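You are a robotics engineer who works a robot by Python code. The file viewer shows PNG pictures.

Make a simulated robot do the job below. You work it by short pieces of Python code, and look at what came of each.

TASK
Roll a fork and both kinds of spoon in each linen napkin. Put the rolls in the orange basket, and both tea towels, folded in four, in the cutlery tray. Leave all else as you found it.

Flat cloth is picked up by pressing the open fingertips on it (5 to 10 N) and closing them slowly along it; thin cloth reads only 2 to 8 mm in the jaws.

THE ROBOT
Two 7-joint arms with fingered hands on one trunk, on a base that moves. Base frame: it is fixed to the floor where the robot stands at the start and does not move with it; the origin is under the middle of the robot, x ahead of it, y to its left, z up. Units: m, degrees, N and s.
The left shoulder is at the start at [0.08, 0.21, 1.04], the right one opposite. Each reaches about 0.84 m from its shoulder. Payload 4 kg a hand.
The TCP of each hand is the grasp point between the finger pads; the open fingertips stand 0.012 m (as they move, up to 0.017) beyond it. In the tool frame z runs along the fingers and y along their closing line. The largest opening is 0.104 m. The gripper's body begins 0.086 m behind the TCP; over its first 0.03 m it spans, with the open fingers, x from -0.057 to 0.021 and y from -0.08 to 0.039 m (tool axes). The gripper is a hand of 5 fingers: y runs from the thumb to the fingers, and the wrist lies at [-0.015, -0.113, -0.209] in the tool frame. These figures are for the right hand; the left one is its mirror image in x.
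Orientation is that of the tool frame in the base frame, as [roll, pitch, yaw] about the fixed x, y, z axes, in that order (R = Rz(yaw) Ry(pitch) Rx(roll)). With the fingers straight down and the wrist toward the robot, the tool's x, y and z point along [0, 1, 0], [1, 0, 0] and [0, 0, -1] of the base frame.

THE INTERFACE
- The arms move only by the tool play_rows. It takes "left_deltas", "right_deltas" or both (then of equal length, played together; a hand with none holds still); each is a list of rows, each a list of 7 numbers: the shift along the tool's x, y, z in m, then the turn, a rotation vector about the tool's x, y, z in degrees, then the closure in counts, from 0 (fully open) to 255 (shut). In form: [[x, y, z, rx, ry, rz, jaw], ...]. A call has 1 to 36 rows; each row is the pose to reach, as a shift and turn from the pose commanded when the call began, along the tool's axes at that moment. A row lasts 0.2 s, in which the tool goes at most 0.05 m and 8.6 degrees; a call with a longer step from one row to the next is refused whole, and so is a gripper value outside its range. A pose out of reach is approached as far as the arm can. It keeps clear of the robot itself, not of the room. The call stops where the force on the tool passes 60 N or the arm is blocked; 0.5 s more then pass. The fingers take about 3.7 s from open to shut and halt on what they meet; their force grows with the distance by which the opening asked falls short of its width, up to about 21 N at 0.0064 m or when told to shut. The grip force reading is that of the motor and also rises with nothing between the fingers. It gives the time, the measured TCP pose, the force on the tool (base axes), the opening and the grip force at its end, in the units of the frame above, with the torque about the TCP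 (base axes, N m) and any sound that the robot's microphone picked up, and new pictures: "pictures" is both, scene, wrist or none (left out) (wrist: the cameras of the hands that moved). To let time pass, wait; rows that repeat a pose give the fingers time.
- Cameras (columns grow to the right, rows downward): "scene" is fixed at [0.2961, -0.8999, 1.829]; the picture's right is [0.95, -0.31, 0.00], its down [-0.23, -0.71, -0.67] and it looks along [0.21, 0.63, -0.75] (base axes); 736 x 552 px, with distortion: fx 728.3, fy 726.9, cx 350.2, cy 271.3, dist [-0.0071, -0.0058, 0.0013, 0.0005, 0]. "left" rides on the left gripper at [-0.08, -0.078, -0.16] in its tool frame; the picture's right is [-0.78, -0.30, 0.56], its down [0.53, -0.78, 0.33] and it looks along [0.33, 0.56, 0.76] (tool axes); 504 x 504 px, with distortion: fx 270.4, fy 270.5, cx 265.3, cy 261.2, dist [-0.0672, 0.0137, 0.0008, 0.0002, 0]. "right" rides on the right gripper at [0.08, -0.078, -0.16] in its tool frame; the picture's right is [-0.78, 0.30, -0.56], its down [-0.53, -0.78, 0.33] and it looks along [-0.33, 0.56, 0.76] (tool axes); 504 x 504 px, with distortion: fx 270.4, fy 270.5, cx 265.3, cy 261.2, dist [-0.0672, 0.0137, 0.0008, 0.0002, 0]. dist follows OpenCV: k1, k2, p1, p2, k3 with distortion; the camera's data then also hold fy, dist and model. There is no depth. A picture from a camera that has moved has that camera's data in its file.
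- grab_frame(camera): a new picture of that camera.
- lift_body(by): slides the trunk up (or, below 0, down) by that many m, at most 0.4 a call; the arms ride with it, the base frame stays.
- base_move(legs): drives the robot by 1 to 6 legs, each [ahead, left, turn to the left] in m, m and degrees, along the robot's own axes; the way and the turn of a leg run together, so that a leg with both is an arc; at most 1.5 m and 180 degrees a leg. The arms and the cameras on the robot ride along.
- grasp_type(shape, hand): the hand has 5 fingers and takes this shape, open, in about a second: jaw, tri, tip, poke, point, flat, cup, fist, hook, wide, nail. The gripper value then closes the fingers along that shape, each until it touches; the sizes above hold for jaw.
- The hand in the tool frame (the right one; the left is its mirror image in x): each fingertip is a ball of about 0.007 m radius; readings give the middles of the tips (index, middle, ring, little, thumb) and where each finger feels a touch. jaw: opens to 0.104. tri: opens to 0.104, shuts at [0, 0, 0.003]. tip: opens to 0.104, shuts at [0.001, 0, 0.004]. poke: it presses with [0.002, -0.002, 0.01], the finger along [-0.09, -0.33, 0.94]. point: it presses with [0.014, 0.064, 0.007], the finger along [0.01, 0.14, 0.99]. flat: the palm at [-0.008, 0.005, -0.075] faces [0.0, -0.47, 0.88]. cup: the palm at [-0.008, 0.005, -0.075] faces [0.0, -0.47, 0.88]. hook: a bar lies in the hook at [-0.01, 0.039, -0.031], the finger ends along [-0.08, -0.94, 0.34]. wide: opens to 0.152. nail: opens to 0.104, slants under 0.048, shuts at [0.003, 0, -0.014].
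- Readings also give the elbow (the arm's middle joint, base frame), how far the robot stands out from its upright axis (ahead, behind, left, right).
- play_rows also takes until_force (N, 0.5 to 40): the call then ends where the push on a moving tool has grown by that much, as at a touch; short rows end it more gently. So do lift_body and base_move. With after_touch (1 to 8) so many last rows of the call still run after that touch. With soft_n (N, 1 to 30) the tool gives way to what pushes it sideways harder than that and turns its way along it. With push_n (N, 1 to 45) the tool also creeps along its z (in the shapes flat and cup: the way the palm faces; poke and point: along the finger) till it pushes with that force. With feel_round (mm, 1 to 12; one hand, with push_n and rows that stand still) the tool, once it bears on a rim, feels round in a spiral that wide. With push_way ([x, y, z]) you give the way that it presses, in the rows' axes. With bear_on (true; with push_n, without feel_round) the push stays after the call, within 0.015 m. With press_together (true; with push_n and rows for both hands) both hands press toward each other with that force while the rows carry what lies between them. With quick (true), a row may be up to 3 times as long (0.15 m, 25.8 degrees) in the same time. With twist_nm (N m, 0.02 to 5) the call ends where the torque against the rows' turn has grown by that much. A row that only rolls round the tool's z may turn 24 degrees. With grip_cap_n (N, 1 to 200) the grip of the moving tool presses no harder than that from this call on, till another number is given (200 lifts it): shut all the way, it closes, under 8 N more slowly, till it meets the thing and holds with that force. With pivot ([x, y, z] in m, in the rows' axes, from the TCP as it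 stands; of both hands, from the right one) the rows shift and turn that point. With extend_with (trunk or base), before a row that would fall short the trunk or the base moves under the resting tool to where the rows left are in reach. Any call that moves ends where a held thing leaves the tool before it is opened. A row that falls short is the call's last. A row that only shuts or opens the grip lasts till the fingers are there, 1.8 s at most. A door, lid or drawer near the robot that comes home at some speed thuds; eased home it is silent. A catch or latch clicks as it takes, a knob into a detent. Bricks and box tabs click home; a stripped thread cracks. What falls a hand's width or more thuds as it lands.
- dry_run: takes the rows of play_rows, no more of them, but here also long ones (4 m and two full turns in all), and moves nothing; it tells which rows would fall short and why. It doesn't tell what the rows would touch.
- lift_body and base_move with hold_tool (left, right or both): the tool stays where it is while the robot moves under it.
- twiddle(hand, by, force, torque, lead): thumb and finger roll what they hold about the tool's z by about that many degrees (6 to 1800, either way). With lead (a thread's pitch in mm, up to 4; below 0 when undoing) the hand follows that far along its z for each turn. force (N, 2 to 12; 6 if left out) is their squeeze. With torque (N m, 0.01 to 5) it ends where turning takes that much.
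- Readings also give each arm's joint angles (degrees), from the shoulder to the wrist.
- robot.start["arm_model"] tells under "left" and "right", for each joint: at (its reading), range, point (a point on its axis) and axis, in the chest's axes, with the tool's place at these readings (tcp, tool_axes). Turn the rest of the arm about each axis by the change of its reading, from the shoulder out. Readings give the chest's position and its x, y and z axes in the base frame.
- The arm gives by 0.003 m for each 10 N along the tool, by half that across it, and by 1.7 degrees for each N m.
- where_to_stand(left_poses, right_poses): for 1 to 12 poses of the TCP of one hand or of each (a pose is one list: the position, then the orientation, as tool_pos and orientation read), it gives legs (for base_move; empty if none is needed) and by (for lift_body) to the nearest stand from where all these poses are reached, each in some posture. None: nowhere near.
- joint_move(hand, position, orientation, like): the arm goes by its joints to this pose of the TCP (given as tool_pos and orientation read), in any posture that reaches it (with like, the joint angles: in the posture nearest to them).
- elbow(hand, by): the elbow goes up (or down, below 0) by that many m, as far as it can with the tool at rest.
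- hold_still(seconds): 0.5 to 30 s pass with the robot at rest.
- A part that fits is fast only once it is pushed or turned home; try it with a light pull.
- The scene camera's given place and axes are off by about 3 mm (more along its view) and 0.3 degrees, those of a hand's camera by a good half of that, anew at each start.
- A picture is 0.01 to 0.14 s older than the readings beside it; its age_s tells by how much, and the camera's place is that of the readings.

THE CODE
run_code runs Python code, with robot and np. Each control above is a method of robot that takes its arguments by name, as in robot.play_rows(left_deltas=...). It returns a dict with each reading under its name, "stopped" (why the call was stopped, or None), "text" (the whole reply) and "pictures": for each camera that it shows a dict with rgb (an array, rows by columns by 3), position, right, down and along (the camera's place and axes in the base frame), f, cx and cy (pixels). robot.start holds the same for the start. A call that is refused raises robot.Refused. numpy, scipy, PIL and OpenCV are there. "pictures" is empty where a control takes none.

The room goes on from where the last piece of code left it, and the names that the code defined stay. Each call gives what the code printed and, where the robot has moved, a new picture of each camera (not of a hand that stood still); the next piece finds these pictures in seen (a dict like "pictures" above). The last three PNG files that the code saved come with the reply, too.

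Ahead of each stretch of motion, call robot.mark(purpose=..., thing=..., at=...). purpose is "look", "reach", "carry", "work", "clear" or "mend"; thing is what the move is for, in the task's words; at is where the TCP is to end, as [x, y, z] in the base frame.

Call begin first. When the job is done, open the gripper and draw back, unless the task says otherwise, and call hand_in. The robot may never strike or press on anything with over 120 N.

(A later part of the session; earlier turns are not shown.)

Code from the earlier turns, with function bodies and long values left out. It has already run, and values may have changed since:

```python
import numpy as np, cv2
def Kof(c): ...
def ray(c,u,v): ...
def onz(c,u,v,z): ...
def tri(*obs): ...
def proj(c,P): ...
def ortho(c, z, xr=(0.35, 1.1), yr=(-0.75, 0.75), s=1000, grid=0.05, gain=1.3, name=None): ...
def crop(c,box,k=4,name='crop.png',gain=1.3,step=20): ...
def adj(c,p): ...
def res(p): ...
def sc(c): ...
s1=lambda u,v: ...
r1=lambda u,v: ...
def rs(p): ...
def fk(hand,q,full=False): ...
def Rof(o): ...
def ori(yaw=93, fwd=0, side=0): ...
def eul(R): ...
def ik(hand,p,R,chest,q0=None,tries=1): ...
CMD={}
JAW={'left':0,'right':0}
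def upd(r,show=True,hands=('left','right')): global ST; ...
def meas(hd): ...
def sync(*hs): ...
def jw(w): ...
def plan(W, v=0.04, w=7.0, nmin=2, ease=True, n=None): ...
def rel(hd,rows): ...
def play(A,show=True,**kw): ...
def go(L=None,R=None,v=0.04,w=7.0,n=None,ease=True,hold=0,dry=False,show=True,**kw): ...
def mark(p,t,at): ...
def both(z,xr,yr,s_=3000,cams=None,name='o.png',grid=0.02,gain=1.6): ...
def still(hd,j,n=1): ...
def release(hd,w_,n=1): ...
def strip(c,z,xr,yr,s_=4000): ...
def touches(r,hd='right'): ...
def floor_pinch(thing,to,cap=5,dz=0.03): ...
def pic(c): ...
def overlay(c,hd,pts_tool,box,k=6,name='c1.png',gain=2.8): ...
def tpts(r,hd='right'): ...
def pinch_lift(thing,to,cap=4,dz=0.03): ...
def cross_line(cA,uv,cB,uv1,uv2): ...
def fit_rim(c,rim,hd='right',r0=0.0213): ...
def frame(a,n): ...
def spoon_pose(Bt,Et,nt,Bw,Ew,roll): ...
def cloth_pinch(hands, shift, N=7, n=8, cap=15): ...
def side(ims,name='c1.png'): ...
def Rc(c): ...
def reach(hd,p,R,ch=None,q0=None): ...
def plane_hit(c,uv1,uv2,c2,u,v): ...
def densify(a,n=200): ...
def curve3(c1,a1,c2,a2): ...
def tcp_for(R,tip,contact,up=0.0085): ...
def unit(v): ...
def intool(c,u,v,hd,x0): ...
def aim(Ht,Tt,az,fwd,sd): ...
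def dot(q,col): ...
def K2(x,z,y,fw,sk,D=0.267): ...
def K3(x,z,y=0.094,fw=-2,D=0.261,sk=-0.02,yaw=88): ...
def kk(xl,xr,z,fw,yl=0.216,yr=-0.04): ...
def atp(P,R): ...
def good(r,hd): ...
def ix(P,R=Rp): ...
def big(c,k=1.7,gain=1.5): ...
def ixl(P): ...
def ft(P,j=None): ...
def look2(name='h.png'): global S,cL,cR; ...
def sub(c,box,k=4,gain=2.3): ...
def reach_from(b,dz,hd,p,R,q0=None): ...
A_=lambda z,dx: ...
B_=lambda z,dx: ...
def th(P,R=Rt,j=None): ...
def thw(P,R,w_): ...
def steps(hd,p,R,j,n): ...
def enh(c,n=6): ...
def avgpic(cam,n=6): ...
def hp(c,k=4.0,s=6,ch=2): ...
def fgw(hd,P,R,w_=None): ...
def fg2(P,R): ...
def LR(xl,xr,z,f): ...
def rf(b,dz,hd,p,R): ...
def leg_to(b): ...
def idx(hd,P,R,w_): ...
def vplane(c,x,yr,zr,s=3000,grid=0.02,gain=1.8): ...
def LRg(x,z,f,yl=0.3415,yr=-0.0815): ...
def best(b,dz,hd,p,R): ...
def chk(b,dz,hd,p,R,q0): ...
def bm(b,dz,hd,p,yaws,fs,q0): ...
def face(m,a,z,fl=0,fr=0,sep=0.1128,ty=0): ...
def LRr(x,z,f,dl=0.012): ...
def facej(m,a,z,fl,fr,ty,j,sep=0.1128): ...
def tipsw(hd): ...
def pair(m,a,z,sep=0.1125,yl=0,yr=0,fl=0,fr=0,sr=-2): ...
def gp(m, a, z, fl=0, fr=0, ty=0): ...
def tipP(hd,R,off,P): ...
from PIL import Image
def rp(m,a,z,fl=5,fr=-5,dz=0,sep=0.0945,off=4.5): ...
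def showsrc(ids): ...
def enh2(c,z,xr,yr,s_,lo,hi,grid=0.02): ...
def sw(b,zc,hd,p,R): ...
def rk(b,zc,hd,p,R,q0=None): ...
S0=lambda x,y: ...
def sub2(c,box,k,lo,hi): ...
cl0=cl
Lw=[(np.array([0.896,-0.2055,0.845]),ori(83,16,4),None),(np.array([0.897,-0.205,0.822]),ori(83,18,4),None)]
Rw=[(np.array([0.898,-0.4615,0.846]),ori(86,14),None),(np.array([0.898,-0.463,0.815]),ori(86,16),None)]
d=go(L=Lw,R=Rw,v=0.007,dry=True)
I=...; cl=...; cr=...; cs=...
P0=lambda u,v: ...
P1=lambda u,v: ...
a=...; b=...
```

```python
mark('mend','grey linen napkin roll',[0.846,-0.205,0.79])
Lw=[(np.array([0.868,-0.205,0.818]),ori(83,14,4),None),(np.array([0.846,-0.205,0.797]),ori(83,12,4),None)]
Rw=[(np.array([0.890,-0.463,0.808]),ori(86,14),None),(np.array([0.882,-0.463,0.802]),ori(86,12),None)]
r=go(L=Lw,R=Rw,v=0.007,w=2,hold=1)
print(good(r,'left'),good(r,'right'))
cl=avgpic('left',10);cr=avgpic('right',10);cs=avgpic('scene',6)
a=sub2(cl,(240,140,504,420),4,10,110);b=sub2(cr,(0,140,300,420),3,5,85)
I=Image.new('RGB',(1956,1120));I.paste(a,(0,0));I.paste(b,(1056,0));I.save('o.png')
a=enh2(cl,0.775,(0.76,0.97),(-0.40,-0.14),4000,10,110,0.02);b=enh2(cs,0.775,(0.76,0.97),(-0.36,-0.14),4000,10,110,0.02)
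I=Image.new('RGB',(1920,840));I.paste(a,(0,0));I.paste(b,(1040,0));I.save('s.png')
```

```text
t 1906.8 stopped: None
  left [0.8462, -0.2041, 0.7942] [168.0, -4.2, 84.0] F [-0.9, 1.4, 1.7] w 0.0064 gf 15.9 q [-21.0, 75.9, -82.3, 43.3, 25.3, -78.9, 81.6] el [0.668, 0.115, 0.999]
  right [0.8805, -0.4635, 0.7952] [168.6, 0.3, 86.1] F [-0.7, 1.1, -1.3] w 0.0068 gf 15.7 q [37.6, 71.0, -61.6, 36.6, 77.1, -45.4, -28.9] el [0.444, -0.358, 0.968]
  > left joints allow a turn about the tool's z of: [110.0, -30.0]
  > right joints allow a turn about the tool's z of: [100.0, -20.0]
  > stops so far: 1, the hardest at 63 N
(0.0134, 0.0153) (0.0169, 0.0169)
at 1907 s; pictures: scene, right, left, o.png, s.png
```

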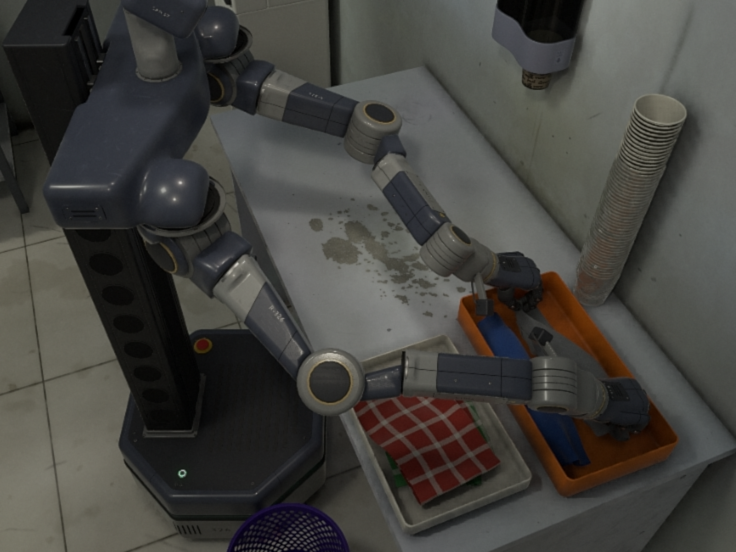

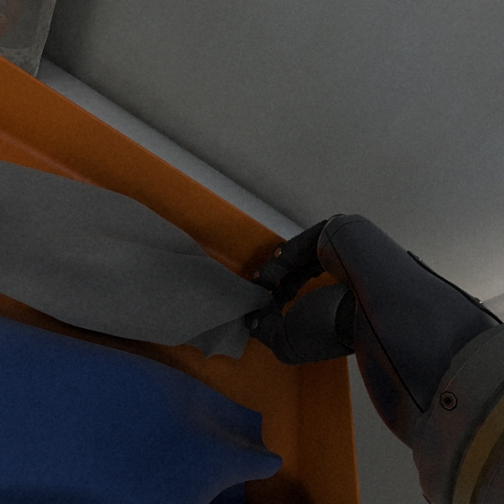

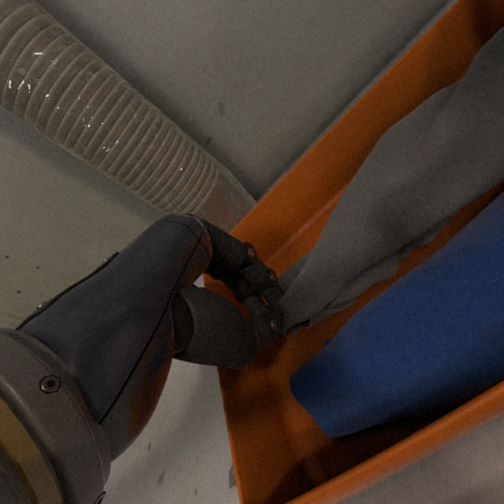

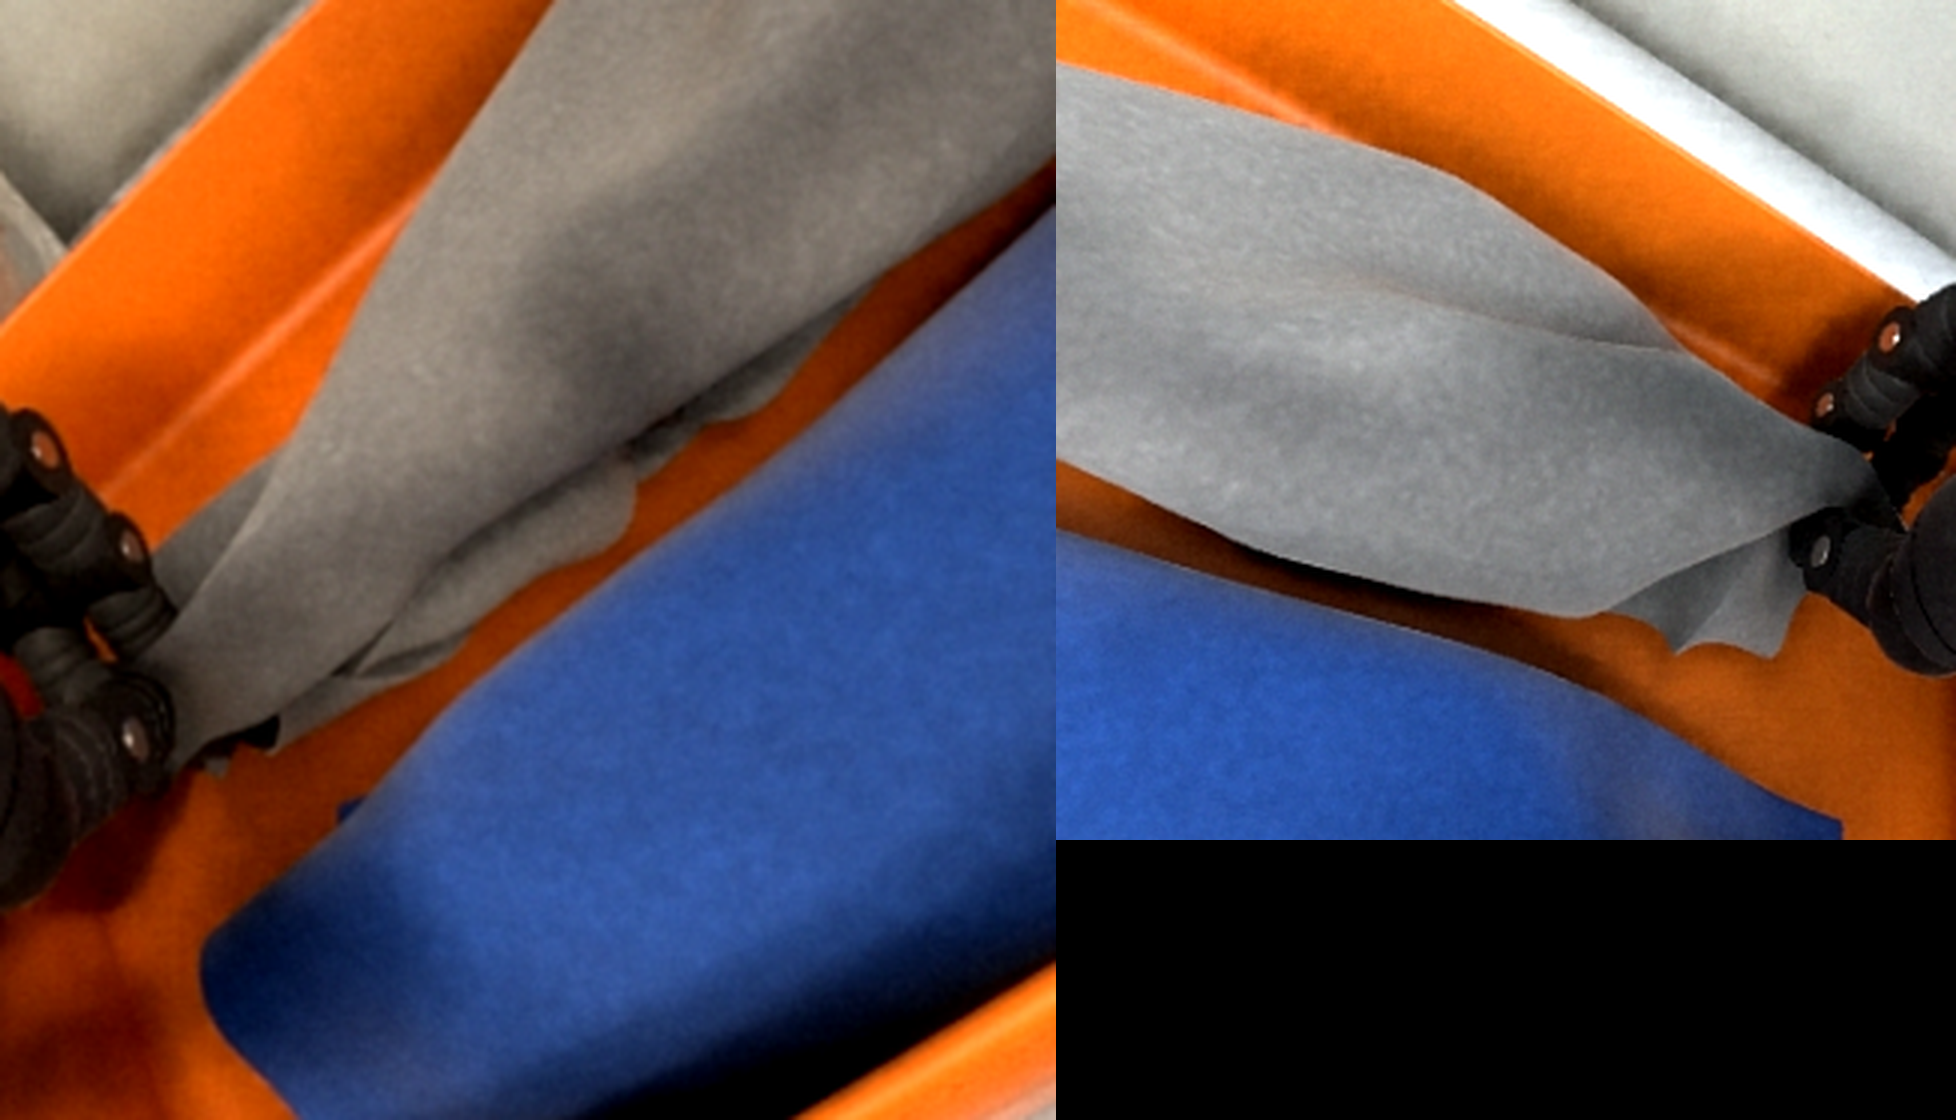

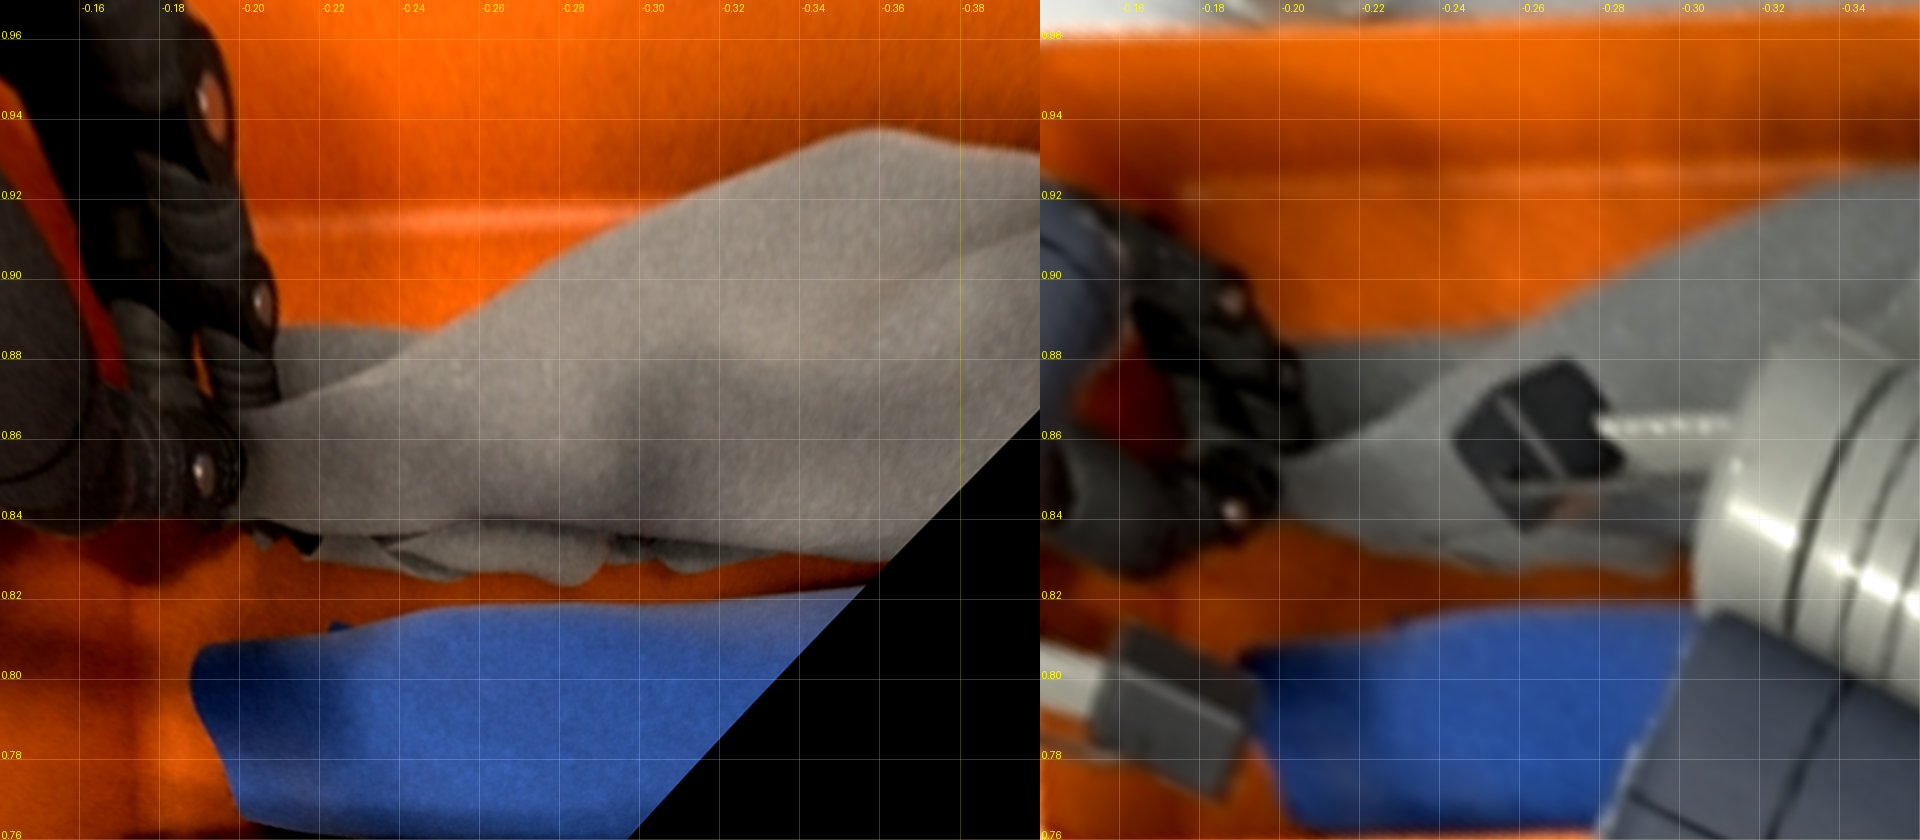

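```python
def tp(hd,thumb,R,w_):  # pose from the thumb tip's middle
    return (np.array(thumb,float)-R.apply([0,-(w_/2+0.0078),0.0033]),R,jw(w_))
RL=ori(82,13,0);w_=0.043
pL,R0=CMD['left']
Wl=[(pL+[0.006,0,-0.006],R0,jw(0.024))]
Wm=[(pL+[0.008,0,0.024],ori(83,12,3),jw(0.034)),tp('left',(0.829,-0.248,0.808),RL,w_),tp('left',(0.8295,-0.248,0.785),RL,w_)]
d=go(L=Wm+[tp('left',(0.8295,-0.248,0.762),RL,w_)],v=0.01,dry=True)
if 'every row is in reach' in d['text']:
    mark('mend','grey linen napkin roll',Wm[-1][0])
    r=go(L=Wl,n=3,show=False)
    r=go(L=Wm,v=0.011,hold=1)
    print(tipsw('left'))
    cl=avgpic('left',10);cs=avgpic('scene',6)
    a=sub2(cl,(200,180,480,440),4,10,110);b=sub2(cs,(480,270,580,400),8,10,120)
    I=Image.new('RGB',(1920,1040));I.paste(a,(0,0));I.paste(b,(1120,0));I.save('o.png')
    a=enh2(cl,0.77,(0.76,0.97),(-0.40,-0.14),4000,10,110,0.02);a.save('s.png')
```

```text
16 rows; every row is in reach
left fingertips at the last pose, as now bent (base frame): [[0.865, -0.26, 0.768], [0.865, -0.243, 0.767], [0.841, -0.223, 0.831], [0.841, -0.212, 0.836], [0.853, -0.251, 0.767]]
t 1910.7 stopped: None
  left [0.8562, -0.2513, 0.7915] [167.2, -0.2, 82.1] F [-1.4, 0.8, 1.1] w 0.0436 gf 0.0 q [-29.7, 76.6, -78.4, 27.5, 24.2, -68.2, 79.9] el [0.64, 0.08, 1.001]
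  > left joints allow a turn about the tool's z of: [90.0, -10.0]
  > stops so far: 1, the hardest at 63 N
[[0.8827, -0.263, 0.794], [0.8864, -0.2472, 0.7938], [0.8284, -0.2482, 0.7824]]
at 1911 s; pictures: scene, left, o.png, s.png
```

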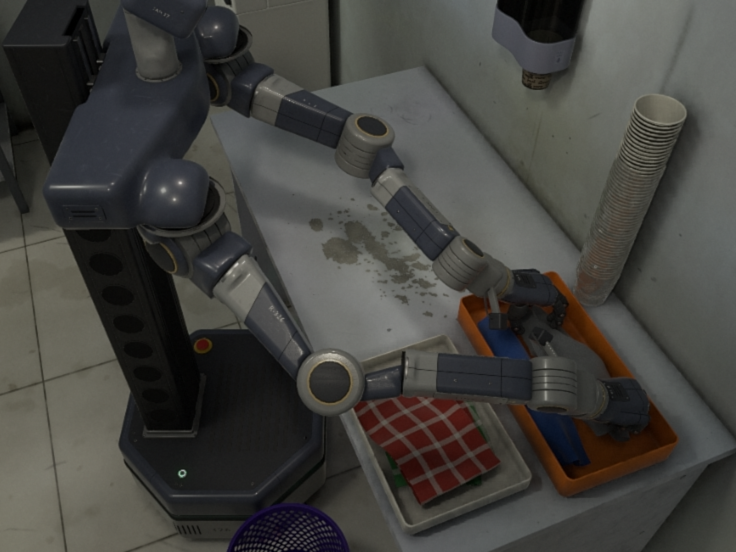

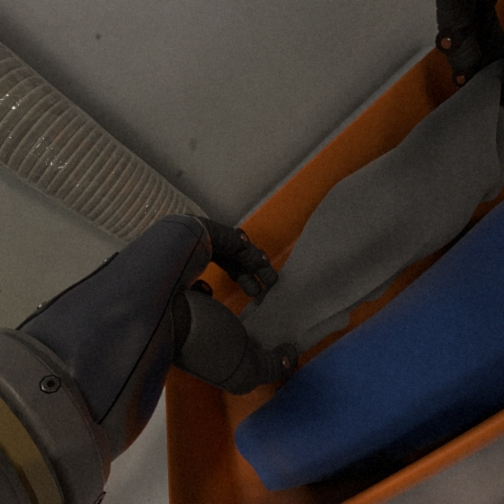

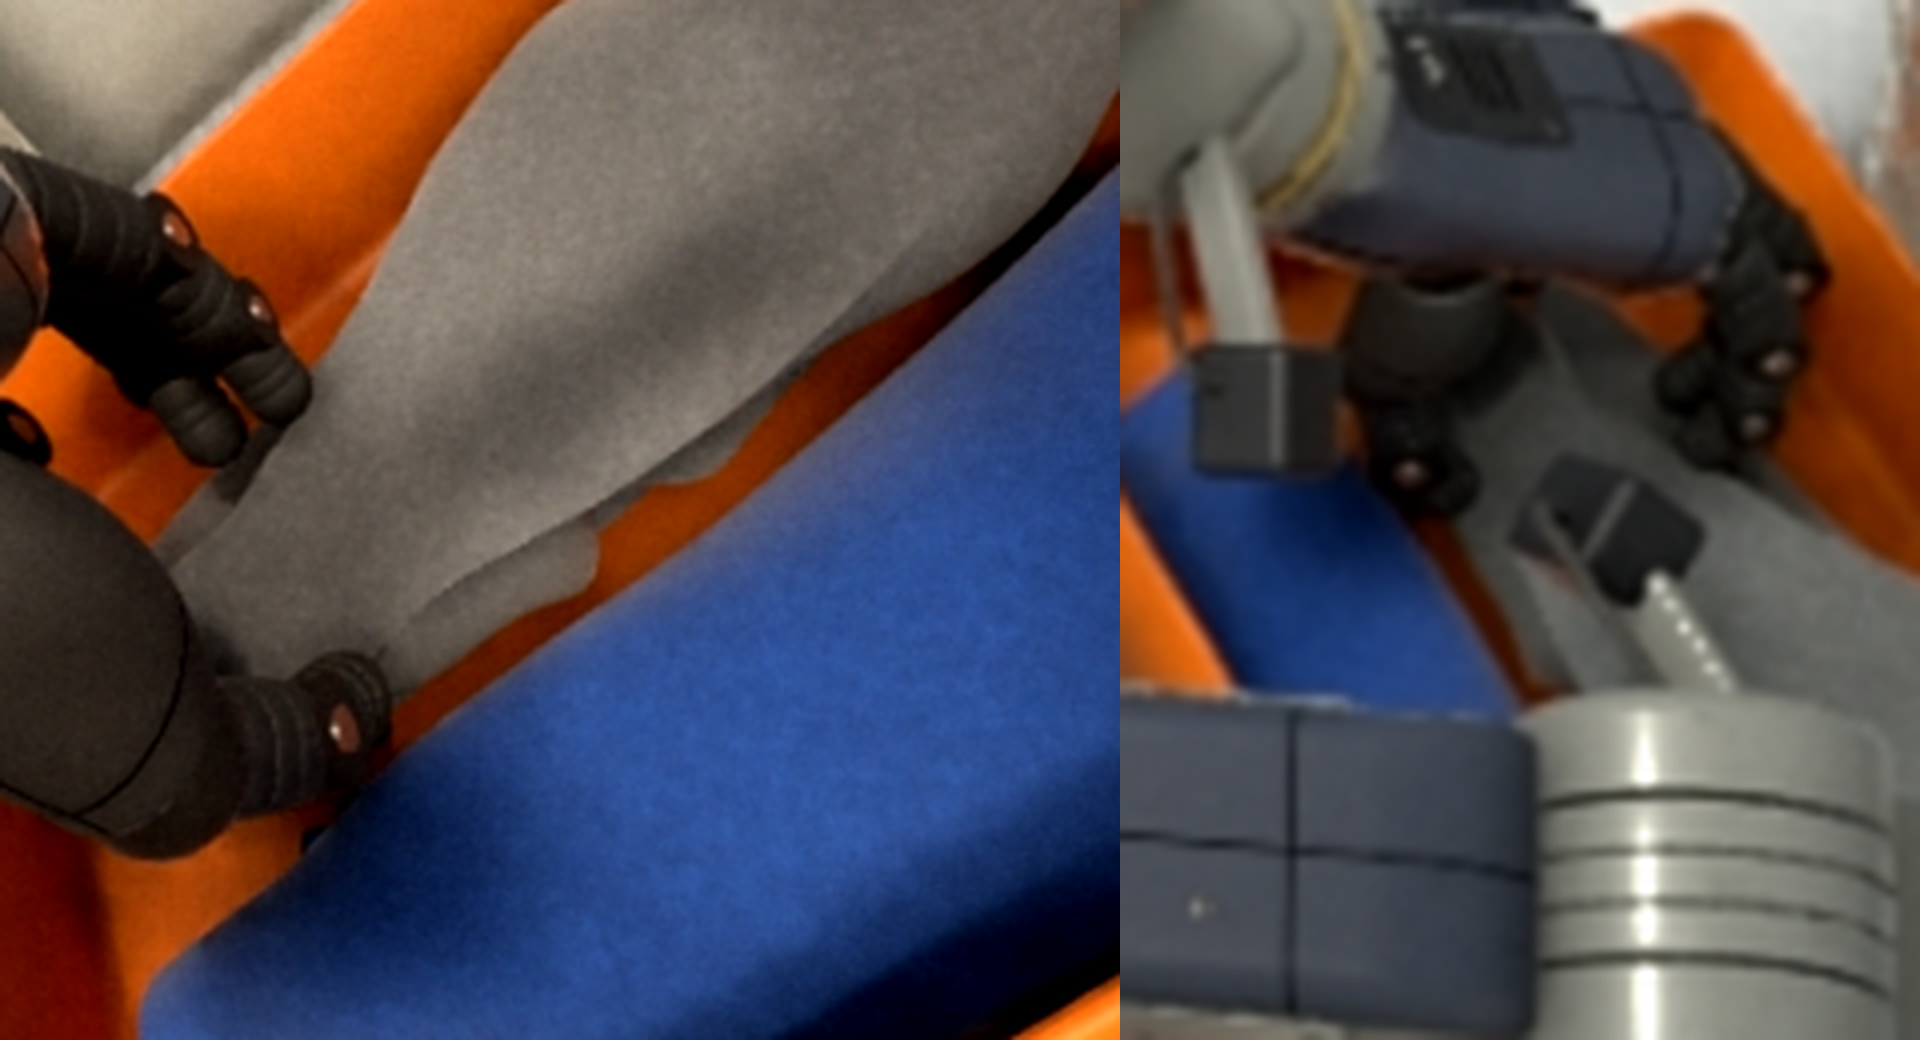

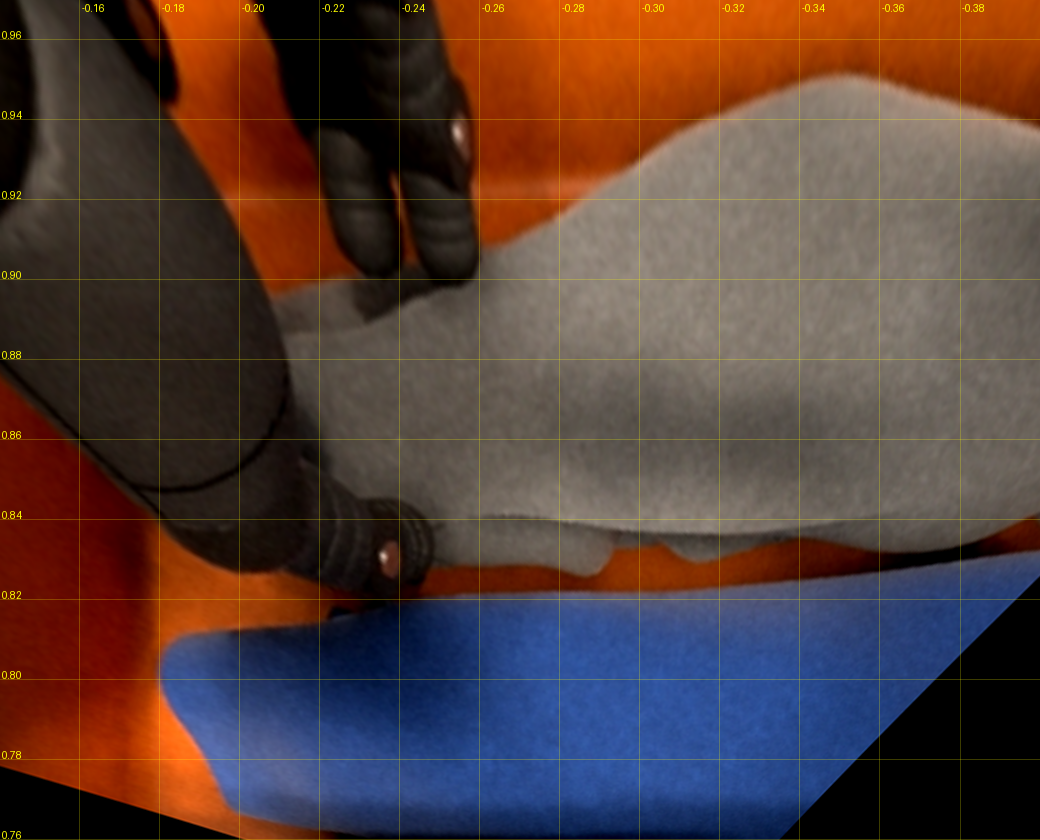

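```python
p,R,_=tp('left',(0.8262,-0.249,0.7665),RL,w_)
mark('mend','grey linen napkin roll',p+[-0.003,0,0.002])
r=go(L=[(p,R,None)],v=0.005,until_force=6)
print(tipsw('left'))
cl1=avgpic('left',5)
sync('left') if r['stopped'] else None
p,R=CMD['left'];n=8;j0=JAW['left']
A={'left':[(p+[-0.003*i/n,0,-0.0045*min(i,5)/5+0.005*max(0,i-5)/3],R,j0+(255-j0)*i/n) for i in range(1,n+1)]};A['left']+=[A['left'][-1]]*3
r=play(A,grip_cap_n=14)
print(good(r,'left'),tipsw('left'))
cl=avgpic('left',8)
a=sub2(cl1,(200,200,440,440),4,10,110);b=sub2(cl,(200,200,440,440),4,10,110)
I=Image.new('RGB',(1920,960));I.paste(a,(0,0));I.paste(b,(960,0));I.save('o.png')
```

```text
t 1912.3 stopped: None
  left [0.8535, -0.2527, 0.773] [167.2, -0.2, 82.1] F [-0.9, 1.2, 2.5] w 0.0436 gf 0.1 q [-31.0, 75.1, -78.5, 25.2, 23.3, -66.2, 81.1] el [0.634, 0.077, 0.994]
  > left joints allow a turn about the tool's z of: [90.0, -10.0]
  > stops so far: 1, the hardest at 63 N
[[0.88, -0.2644, 0.7755], [0.8837, -0.2486, 0.7753], [0.8257, -0.2496, 0.7639]]
t 1915.0 stopped: None
  left [0.8504, -0.2525, 0.7741] [167.1, -0.2, 82.1] F [-0.5, 1.9, 0.7] w 0.0092 gf 14.4 q [-30.8, 75.0, -78.4, 26.3, 23.0, -67.0, 81.4] el [0.635, 0.078, 0.993]
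  > left_mean force: [-0.33, 1.64, 1.08]
  > right_mean force: [-0.56, 1.07, -1.2]
  > left joints allow a turn about the tool's z of: [90.0, -10.0]
  > stops so far: 1, the hardest at 63 N
(0.0175, 0.0177) [[0.8614, -0.2624, 0.7733], [0.8621, -0.245, 0.7737], [0.8465, -0.253, 0.7728]]
at 1915 s; pictures: scene, left, o.png
```

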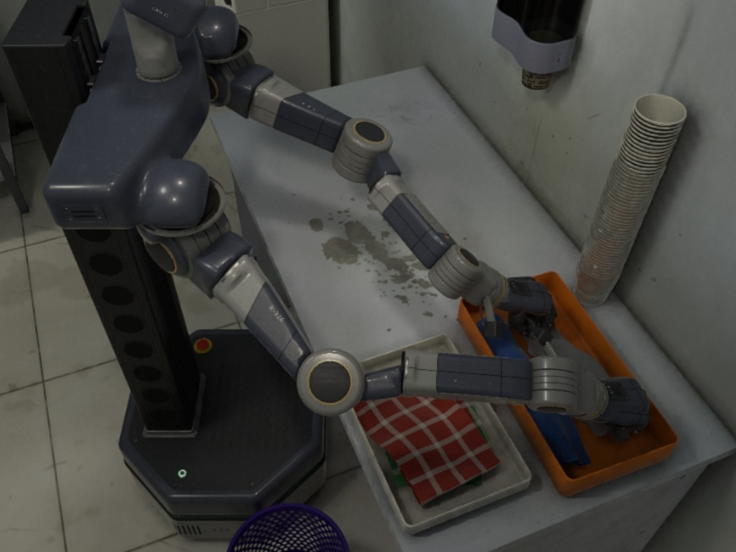

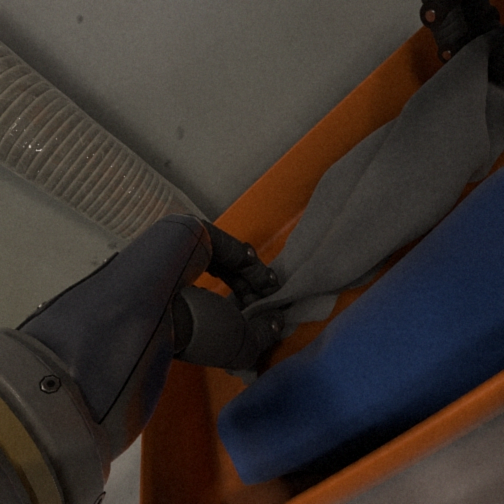

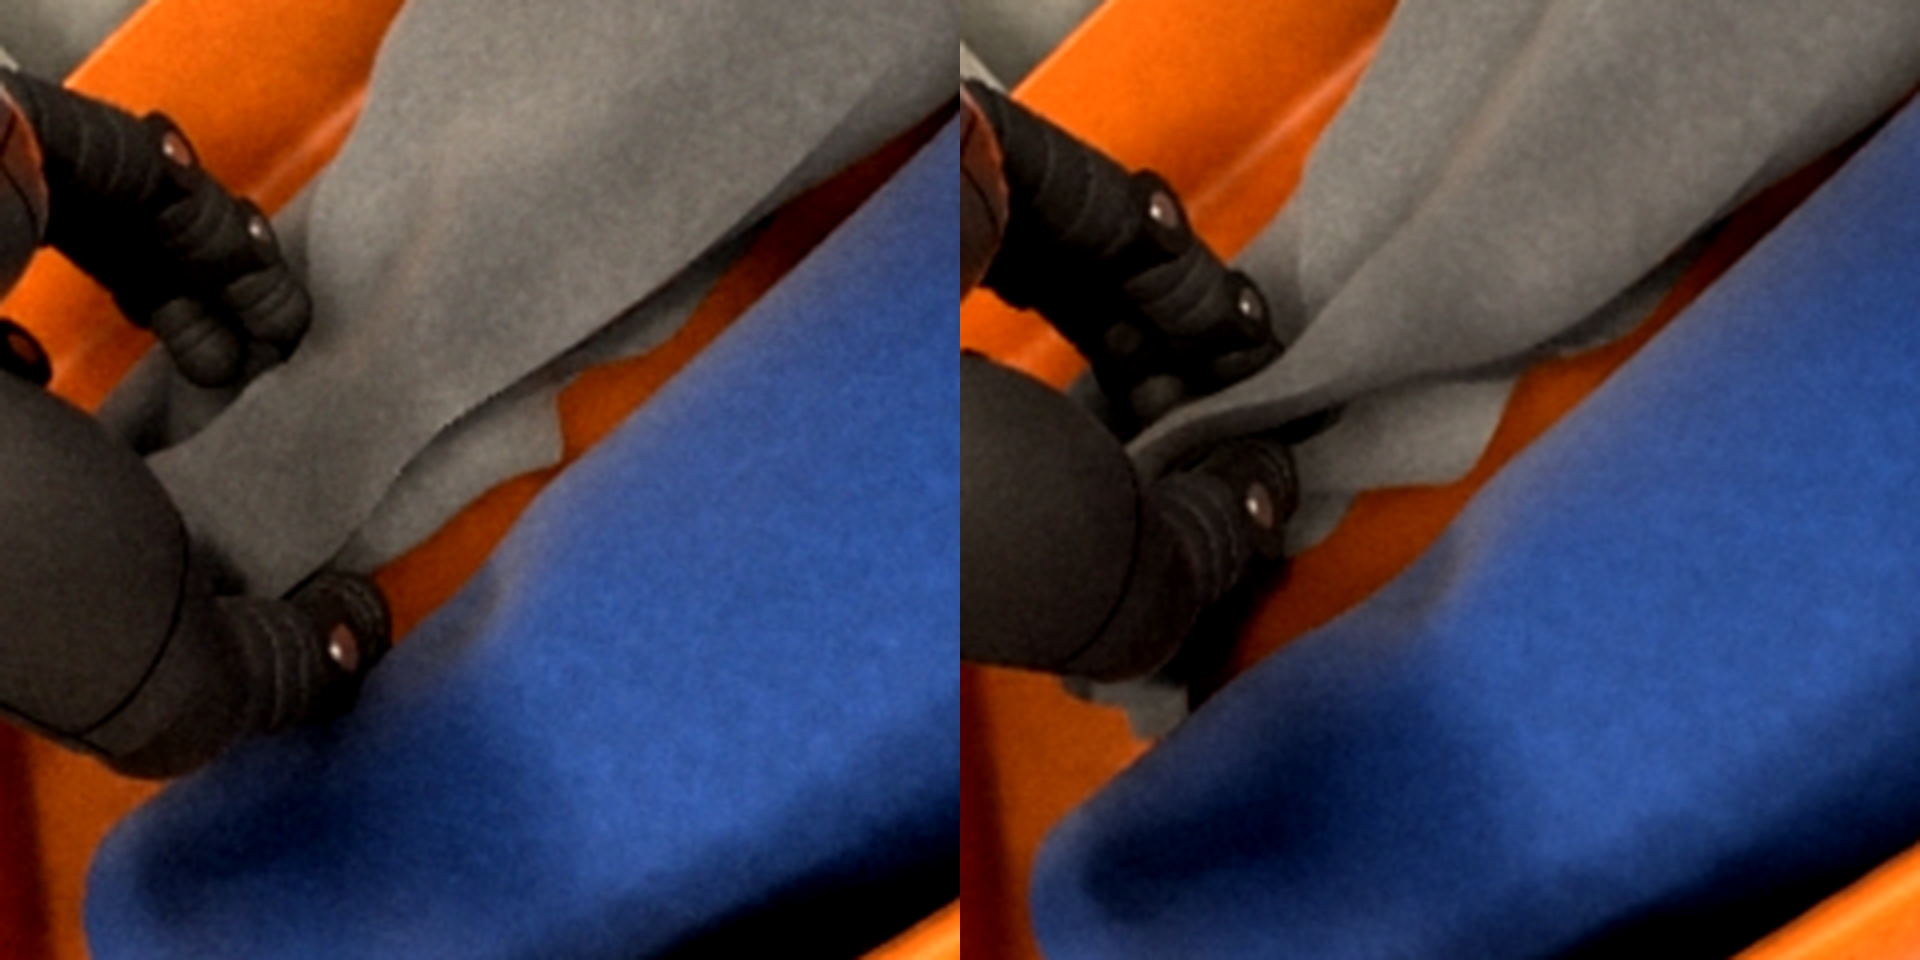

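```python
mark('mend','grey linen napkin roll',[0.858,-0.252,0.806])
r=go(L=[(np.array([0.858,-0.2525,0.808]),RL,None)],R=[(np.array([0.878,-0.463,0.808]),ori(86,12),None)],v=0.006,hold=2)
print(good(r,'left'),good(r,'right'))
cl=avgpic('left',10);cr=avgpic('right',8);cs=avgpic('scene',6)
a=sub2(cl,(200,200,440,440),4,10,110);b=sub2(cr,(0,140,300,460),3,5,85)
I=Image.new('RGB',(1860,960));I.paste(a,(0,0));I.paste(b,(960,0));I.save('o.png')
sub2(cs,(480,270,580,400),8,10,120).save('s.png')
```

```text
t 1917.4 stopped: None
  left [0.858, -0.252, 0.8051] [167.2, -0.2, 82.1] F [-1.0, 0.3, 0.3] w 0.0079 gf 13.7 q [-29.2, 78.3, -79.7, 28.1, 26.4, -69.0, 79.2] el [0.643, 0.081, 1.01]
  right [0.8763, -0.4639, 0.801] [168.6, 0.3, 86.1] F [-0.2, 1.4, -0.2] w 0.0068 gf 15.9 q [38.8, 71.1, -61.8, 38.7, 76.4, -46.3, -27.5] el [0.439, -0.362, 0.968]
  > left_mean force: [-1.36, 0.45, 0.45]
  > right_mean force: [-0.28, 1.21, -0.17]
  > left joints allow a turn about the tool's z of: [90.0, -10.0]
  > right joints allow a turn about the tool's z of: [100.0, -20.0]
  > stops so far: 1, the hardest at 63 N
(0.0158, 0.0158) (0.0169, 0.0169)
at 1917 s; pictures: scene, right, left, o.png, s.png
```

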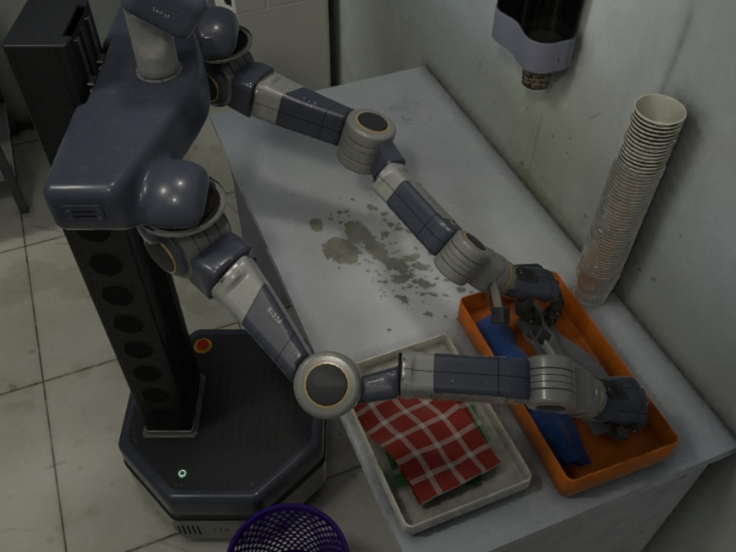

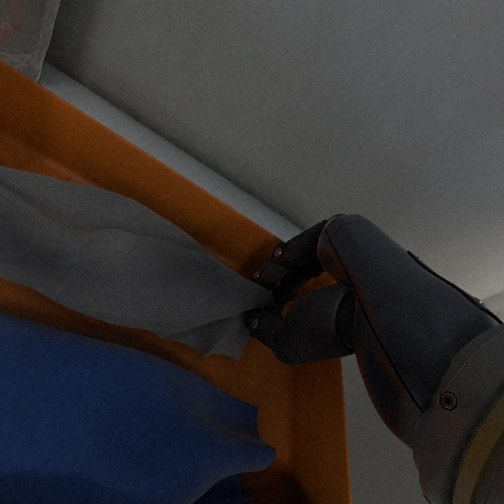

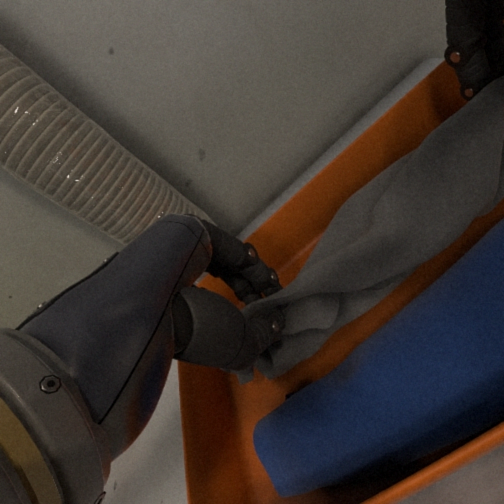

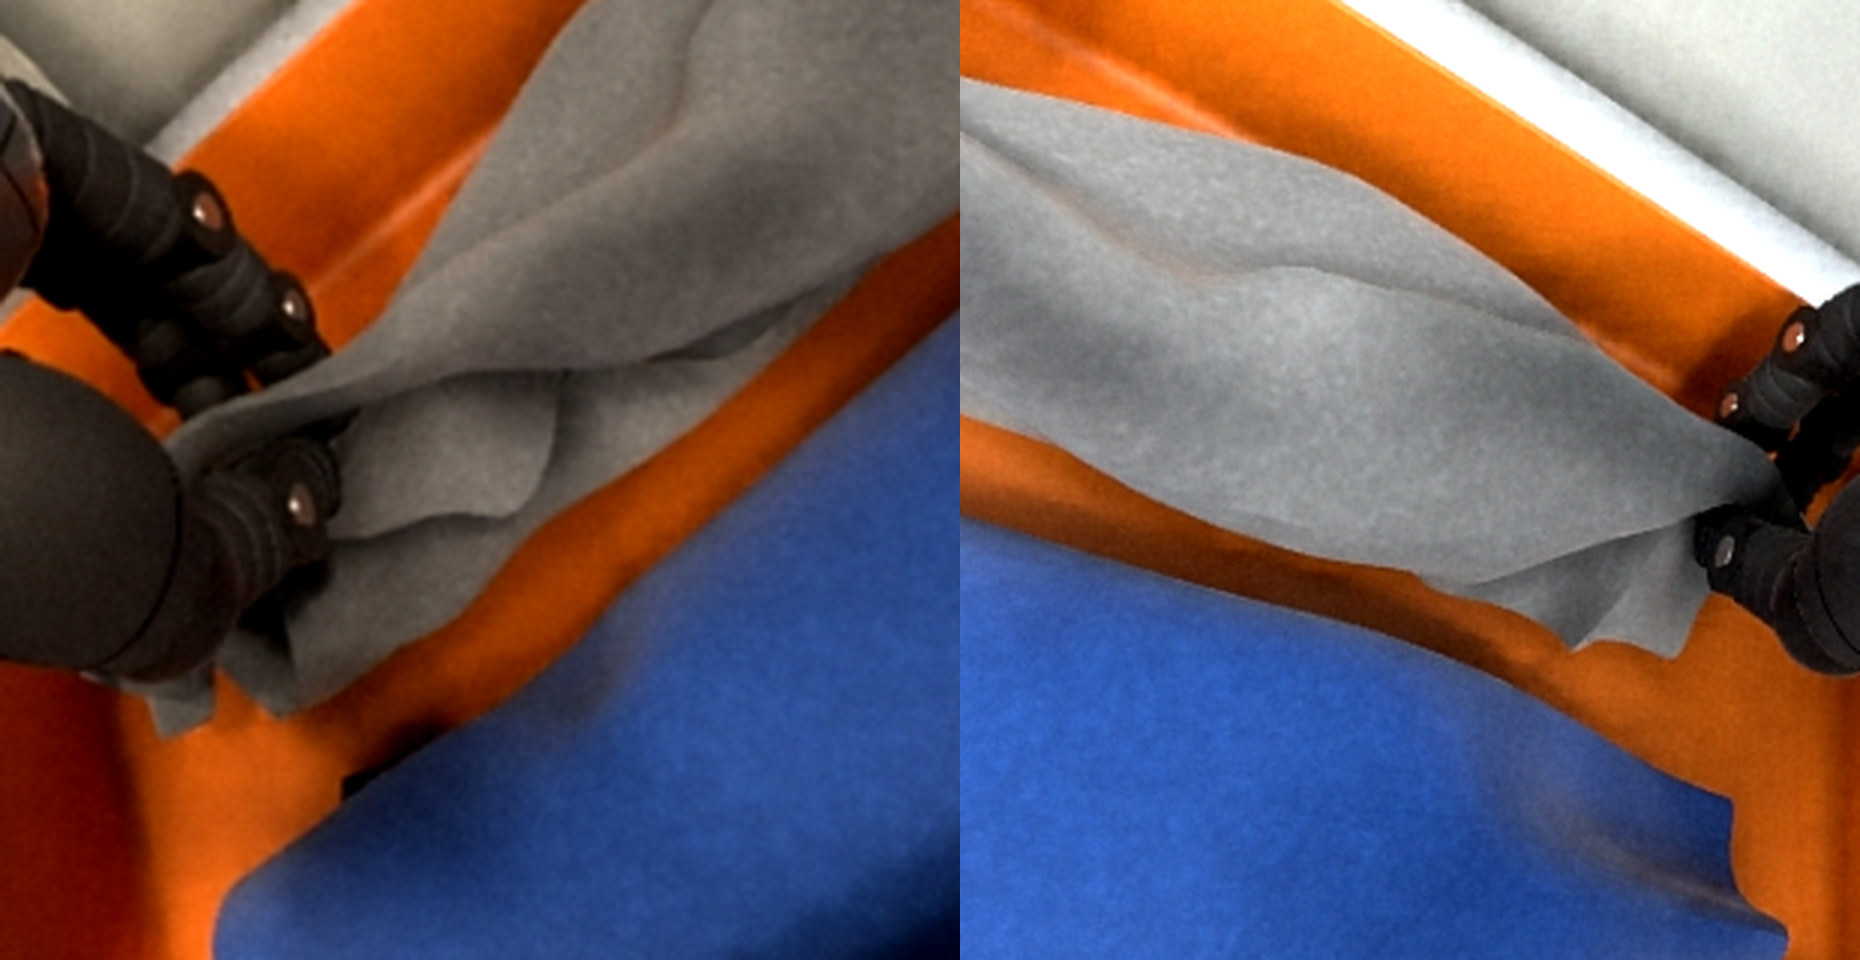

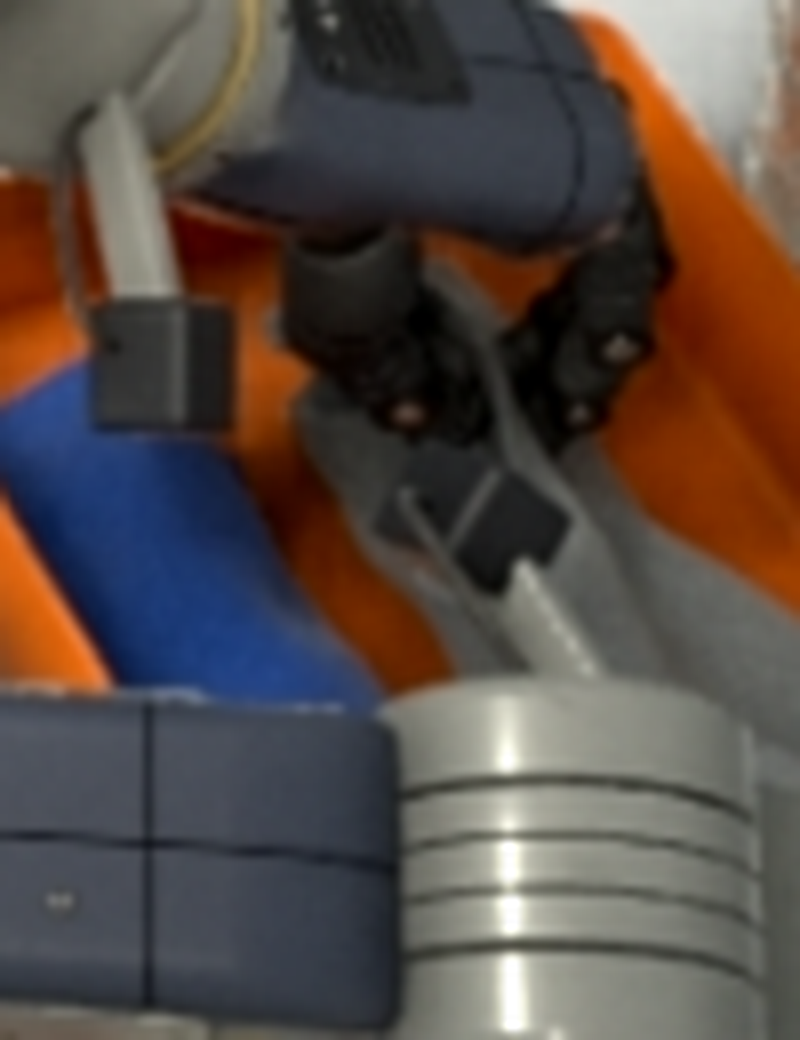

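```python
mark('mend','grey linen napkin roll',[0.864,-0.252,0.86])
r=go(L=[(np.array([0.865,-0.2525,0.862]),ori(82,14),None)],R=[(np.array([0.874,-0.463,0.856]),ori(86,13),None)],v=0.007,hold=3)
print(good(r,'left'),good(r,'right'))
cl=avgpic('left',10);cr=avgpic('right',8);cs=avgpic('scene',6)
a=sub2(cl,(200,60,504,440),3,10,110);b=sub2(cr,(0,100,320,480),3,5,85)
I=Image.new('RGB',(1872,1140));I.paste(a,(0,0));I.paste(b,(912,0));I.save('o.png')
sub2(cs,(480,250,690,470),5,10,120).save('s.png')
```

```text
t 1920.1 stopped: None
  left [0.865, -0.2524, 0.859] [166.3, -0.1, 82.2] F [-1.5, 1.3, 0.5] w 0.0079 gf 13.9 q [-28.0, 82.9, -77.4, 30.4, 26.9, -73.1, 75.5] el [0.65, 0.082, 1.032]
  right [0.8732, -0.4631, 0.8494] [167.6, 0.0, 86.1] F [-1.0, 0.5, -2.4] w 0.0068 gf 16.2 q [41.3, 75.0, -62.5, 43.6, 76.8, -49.9, -22.9] el [0.431, -0.373, 0.986]
  > left_mean force: [-1.47, 1.3, 0.46]
  > right_mean force: [-1.18, 0.47, -2.34]
  > left joints allow a turn about the tool's z of: [90.0, -10.0]
  > right joints allow a turn about the tool's z of: [100.0, -30.0]
  > stops so far: 1, the hardest at 63 N
(0.0158, 0.0158) (0.0169, 0.0169)
at 1920 s; pictures: scene, right, left, o.png, s.png
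```

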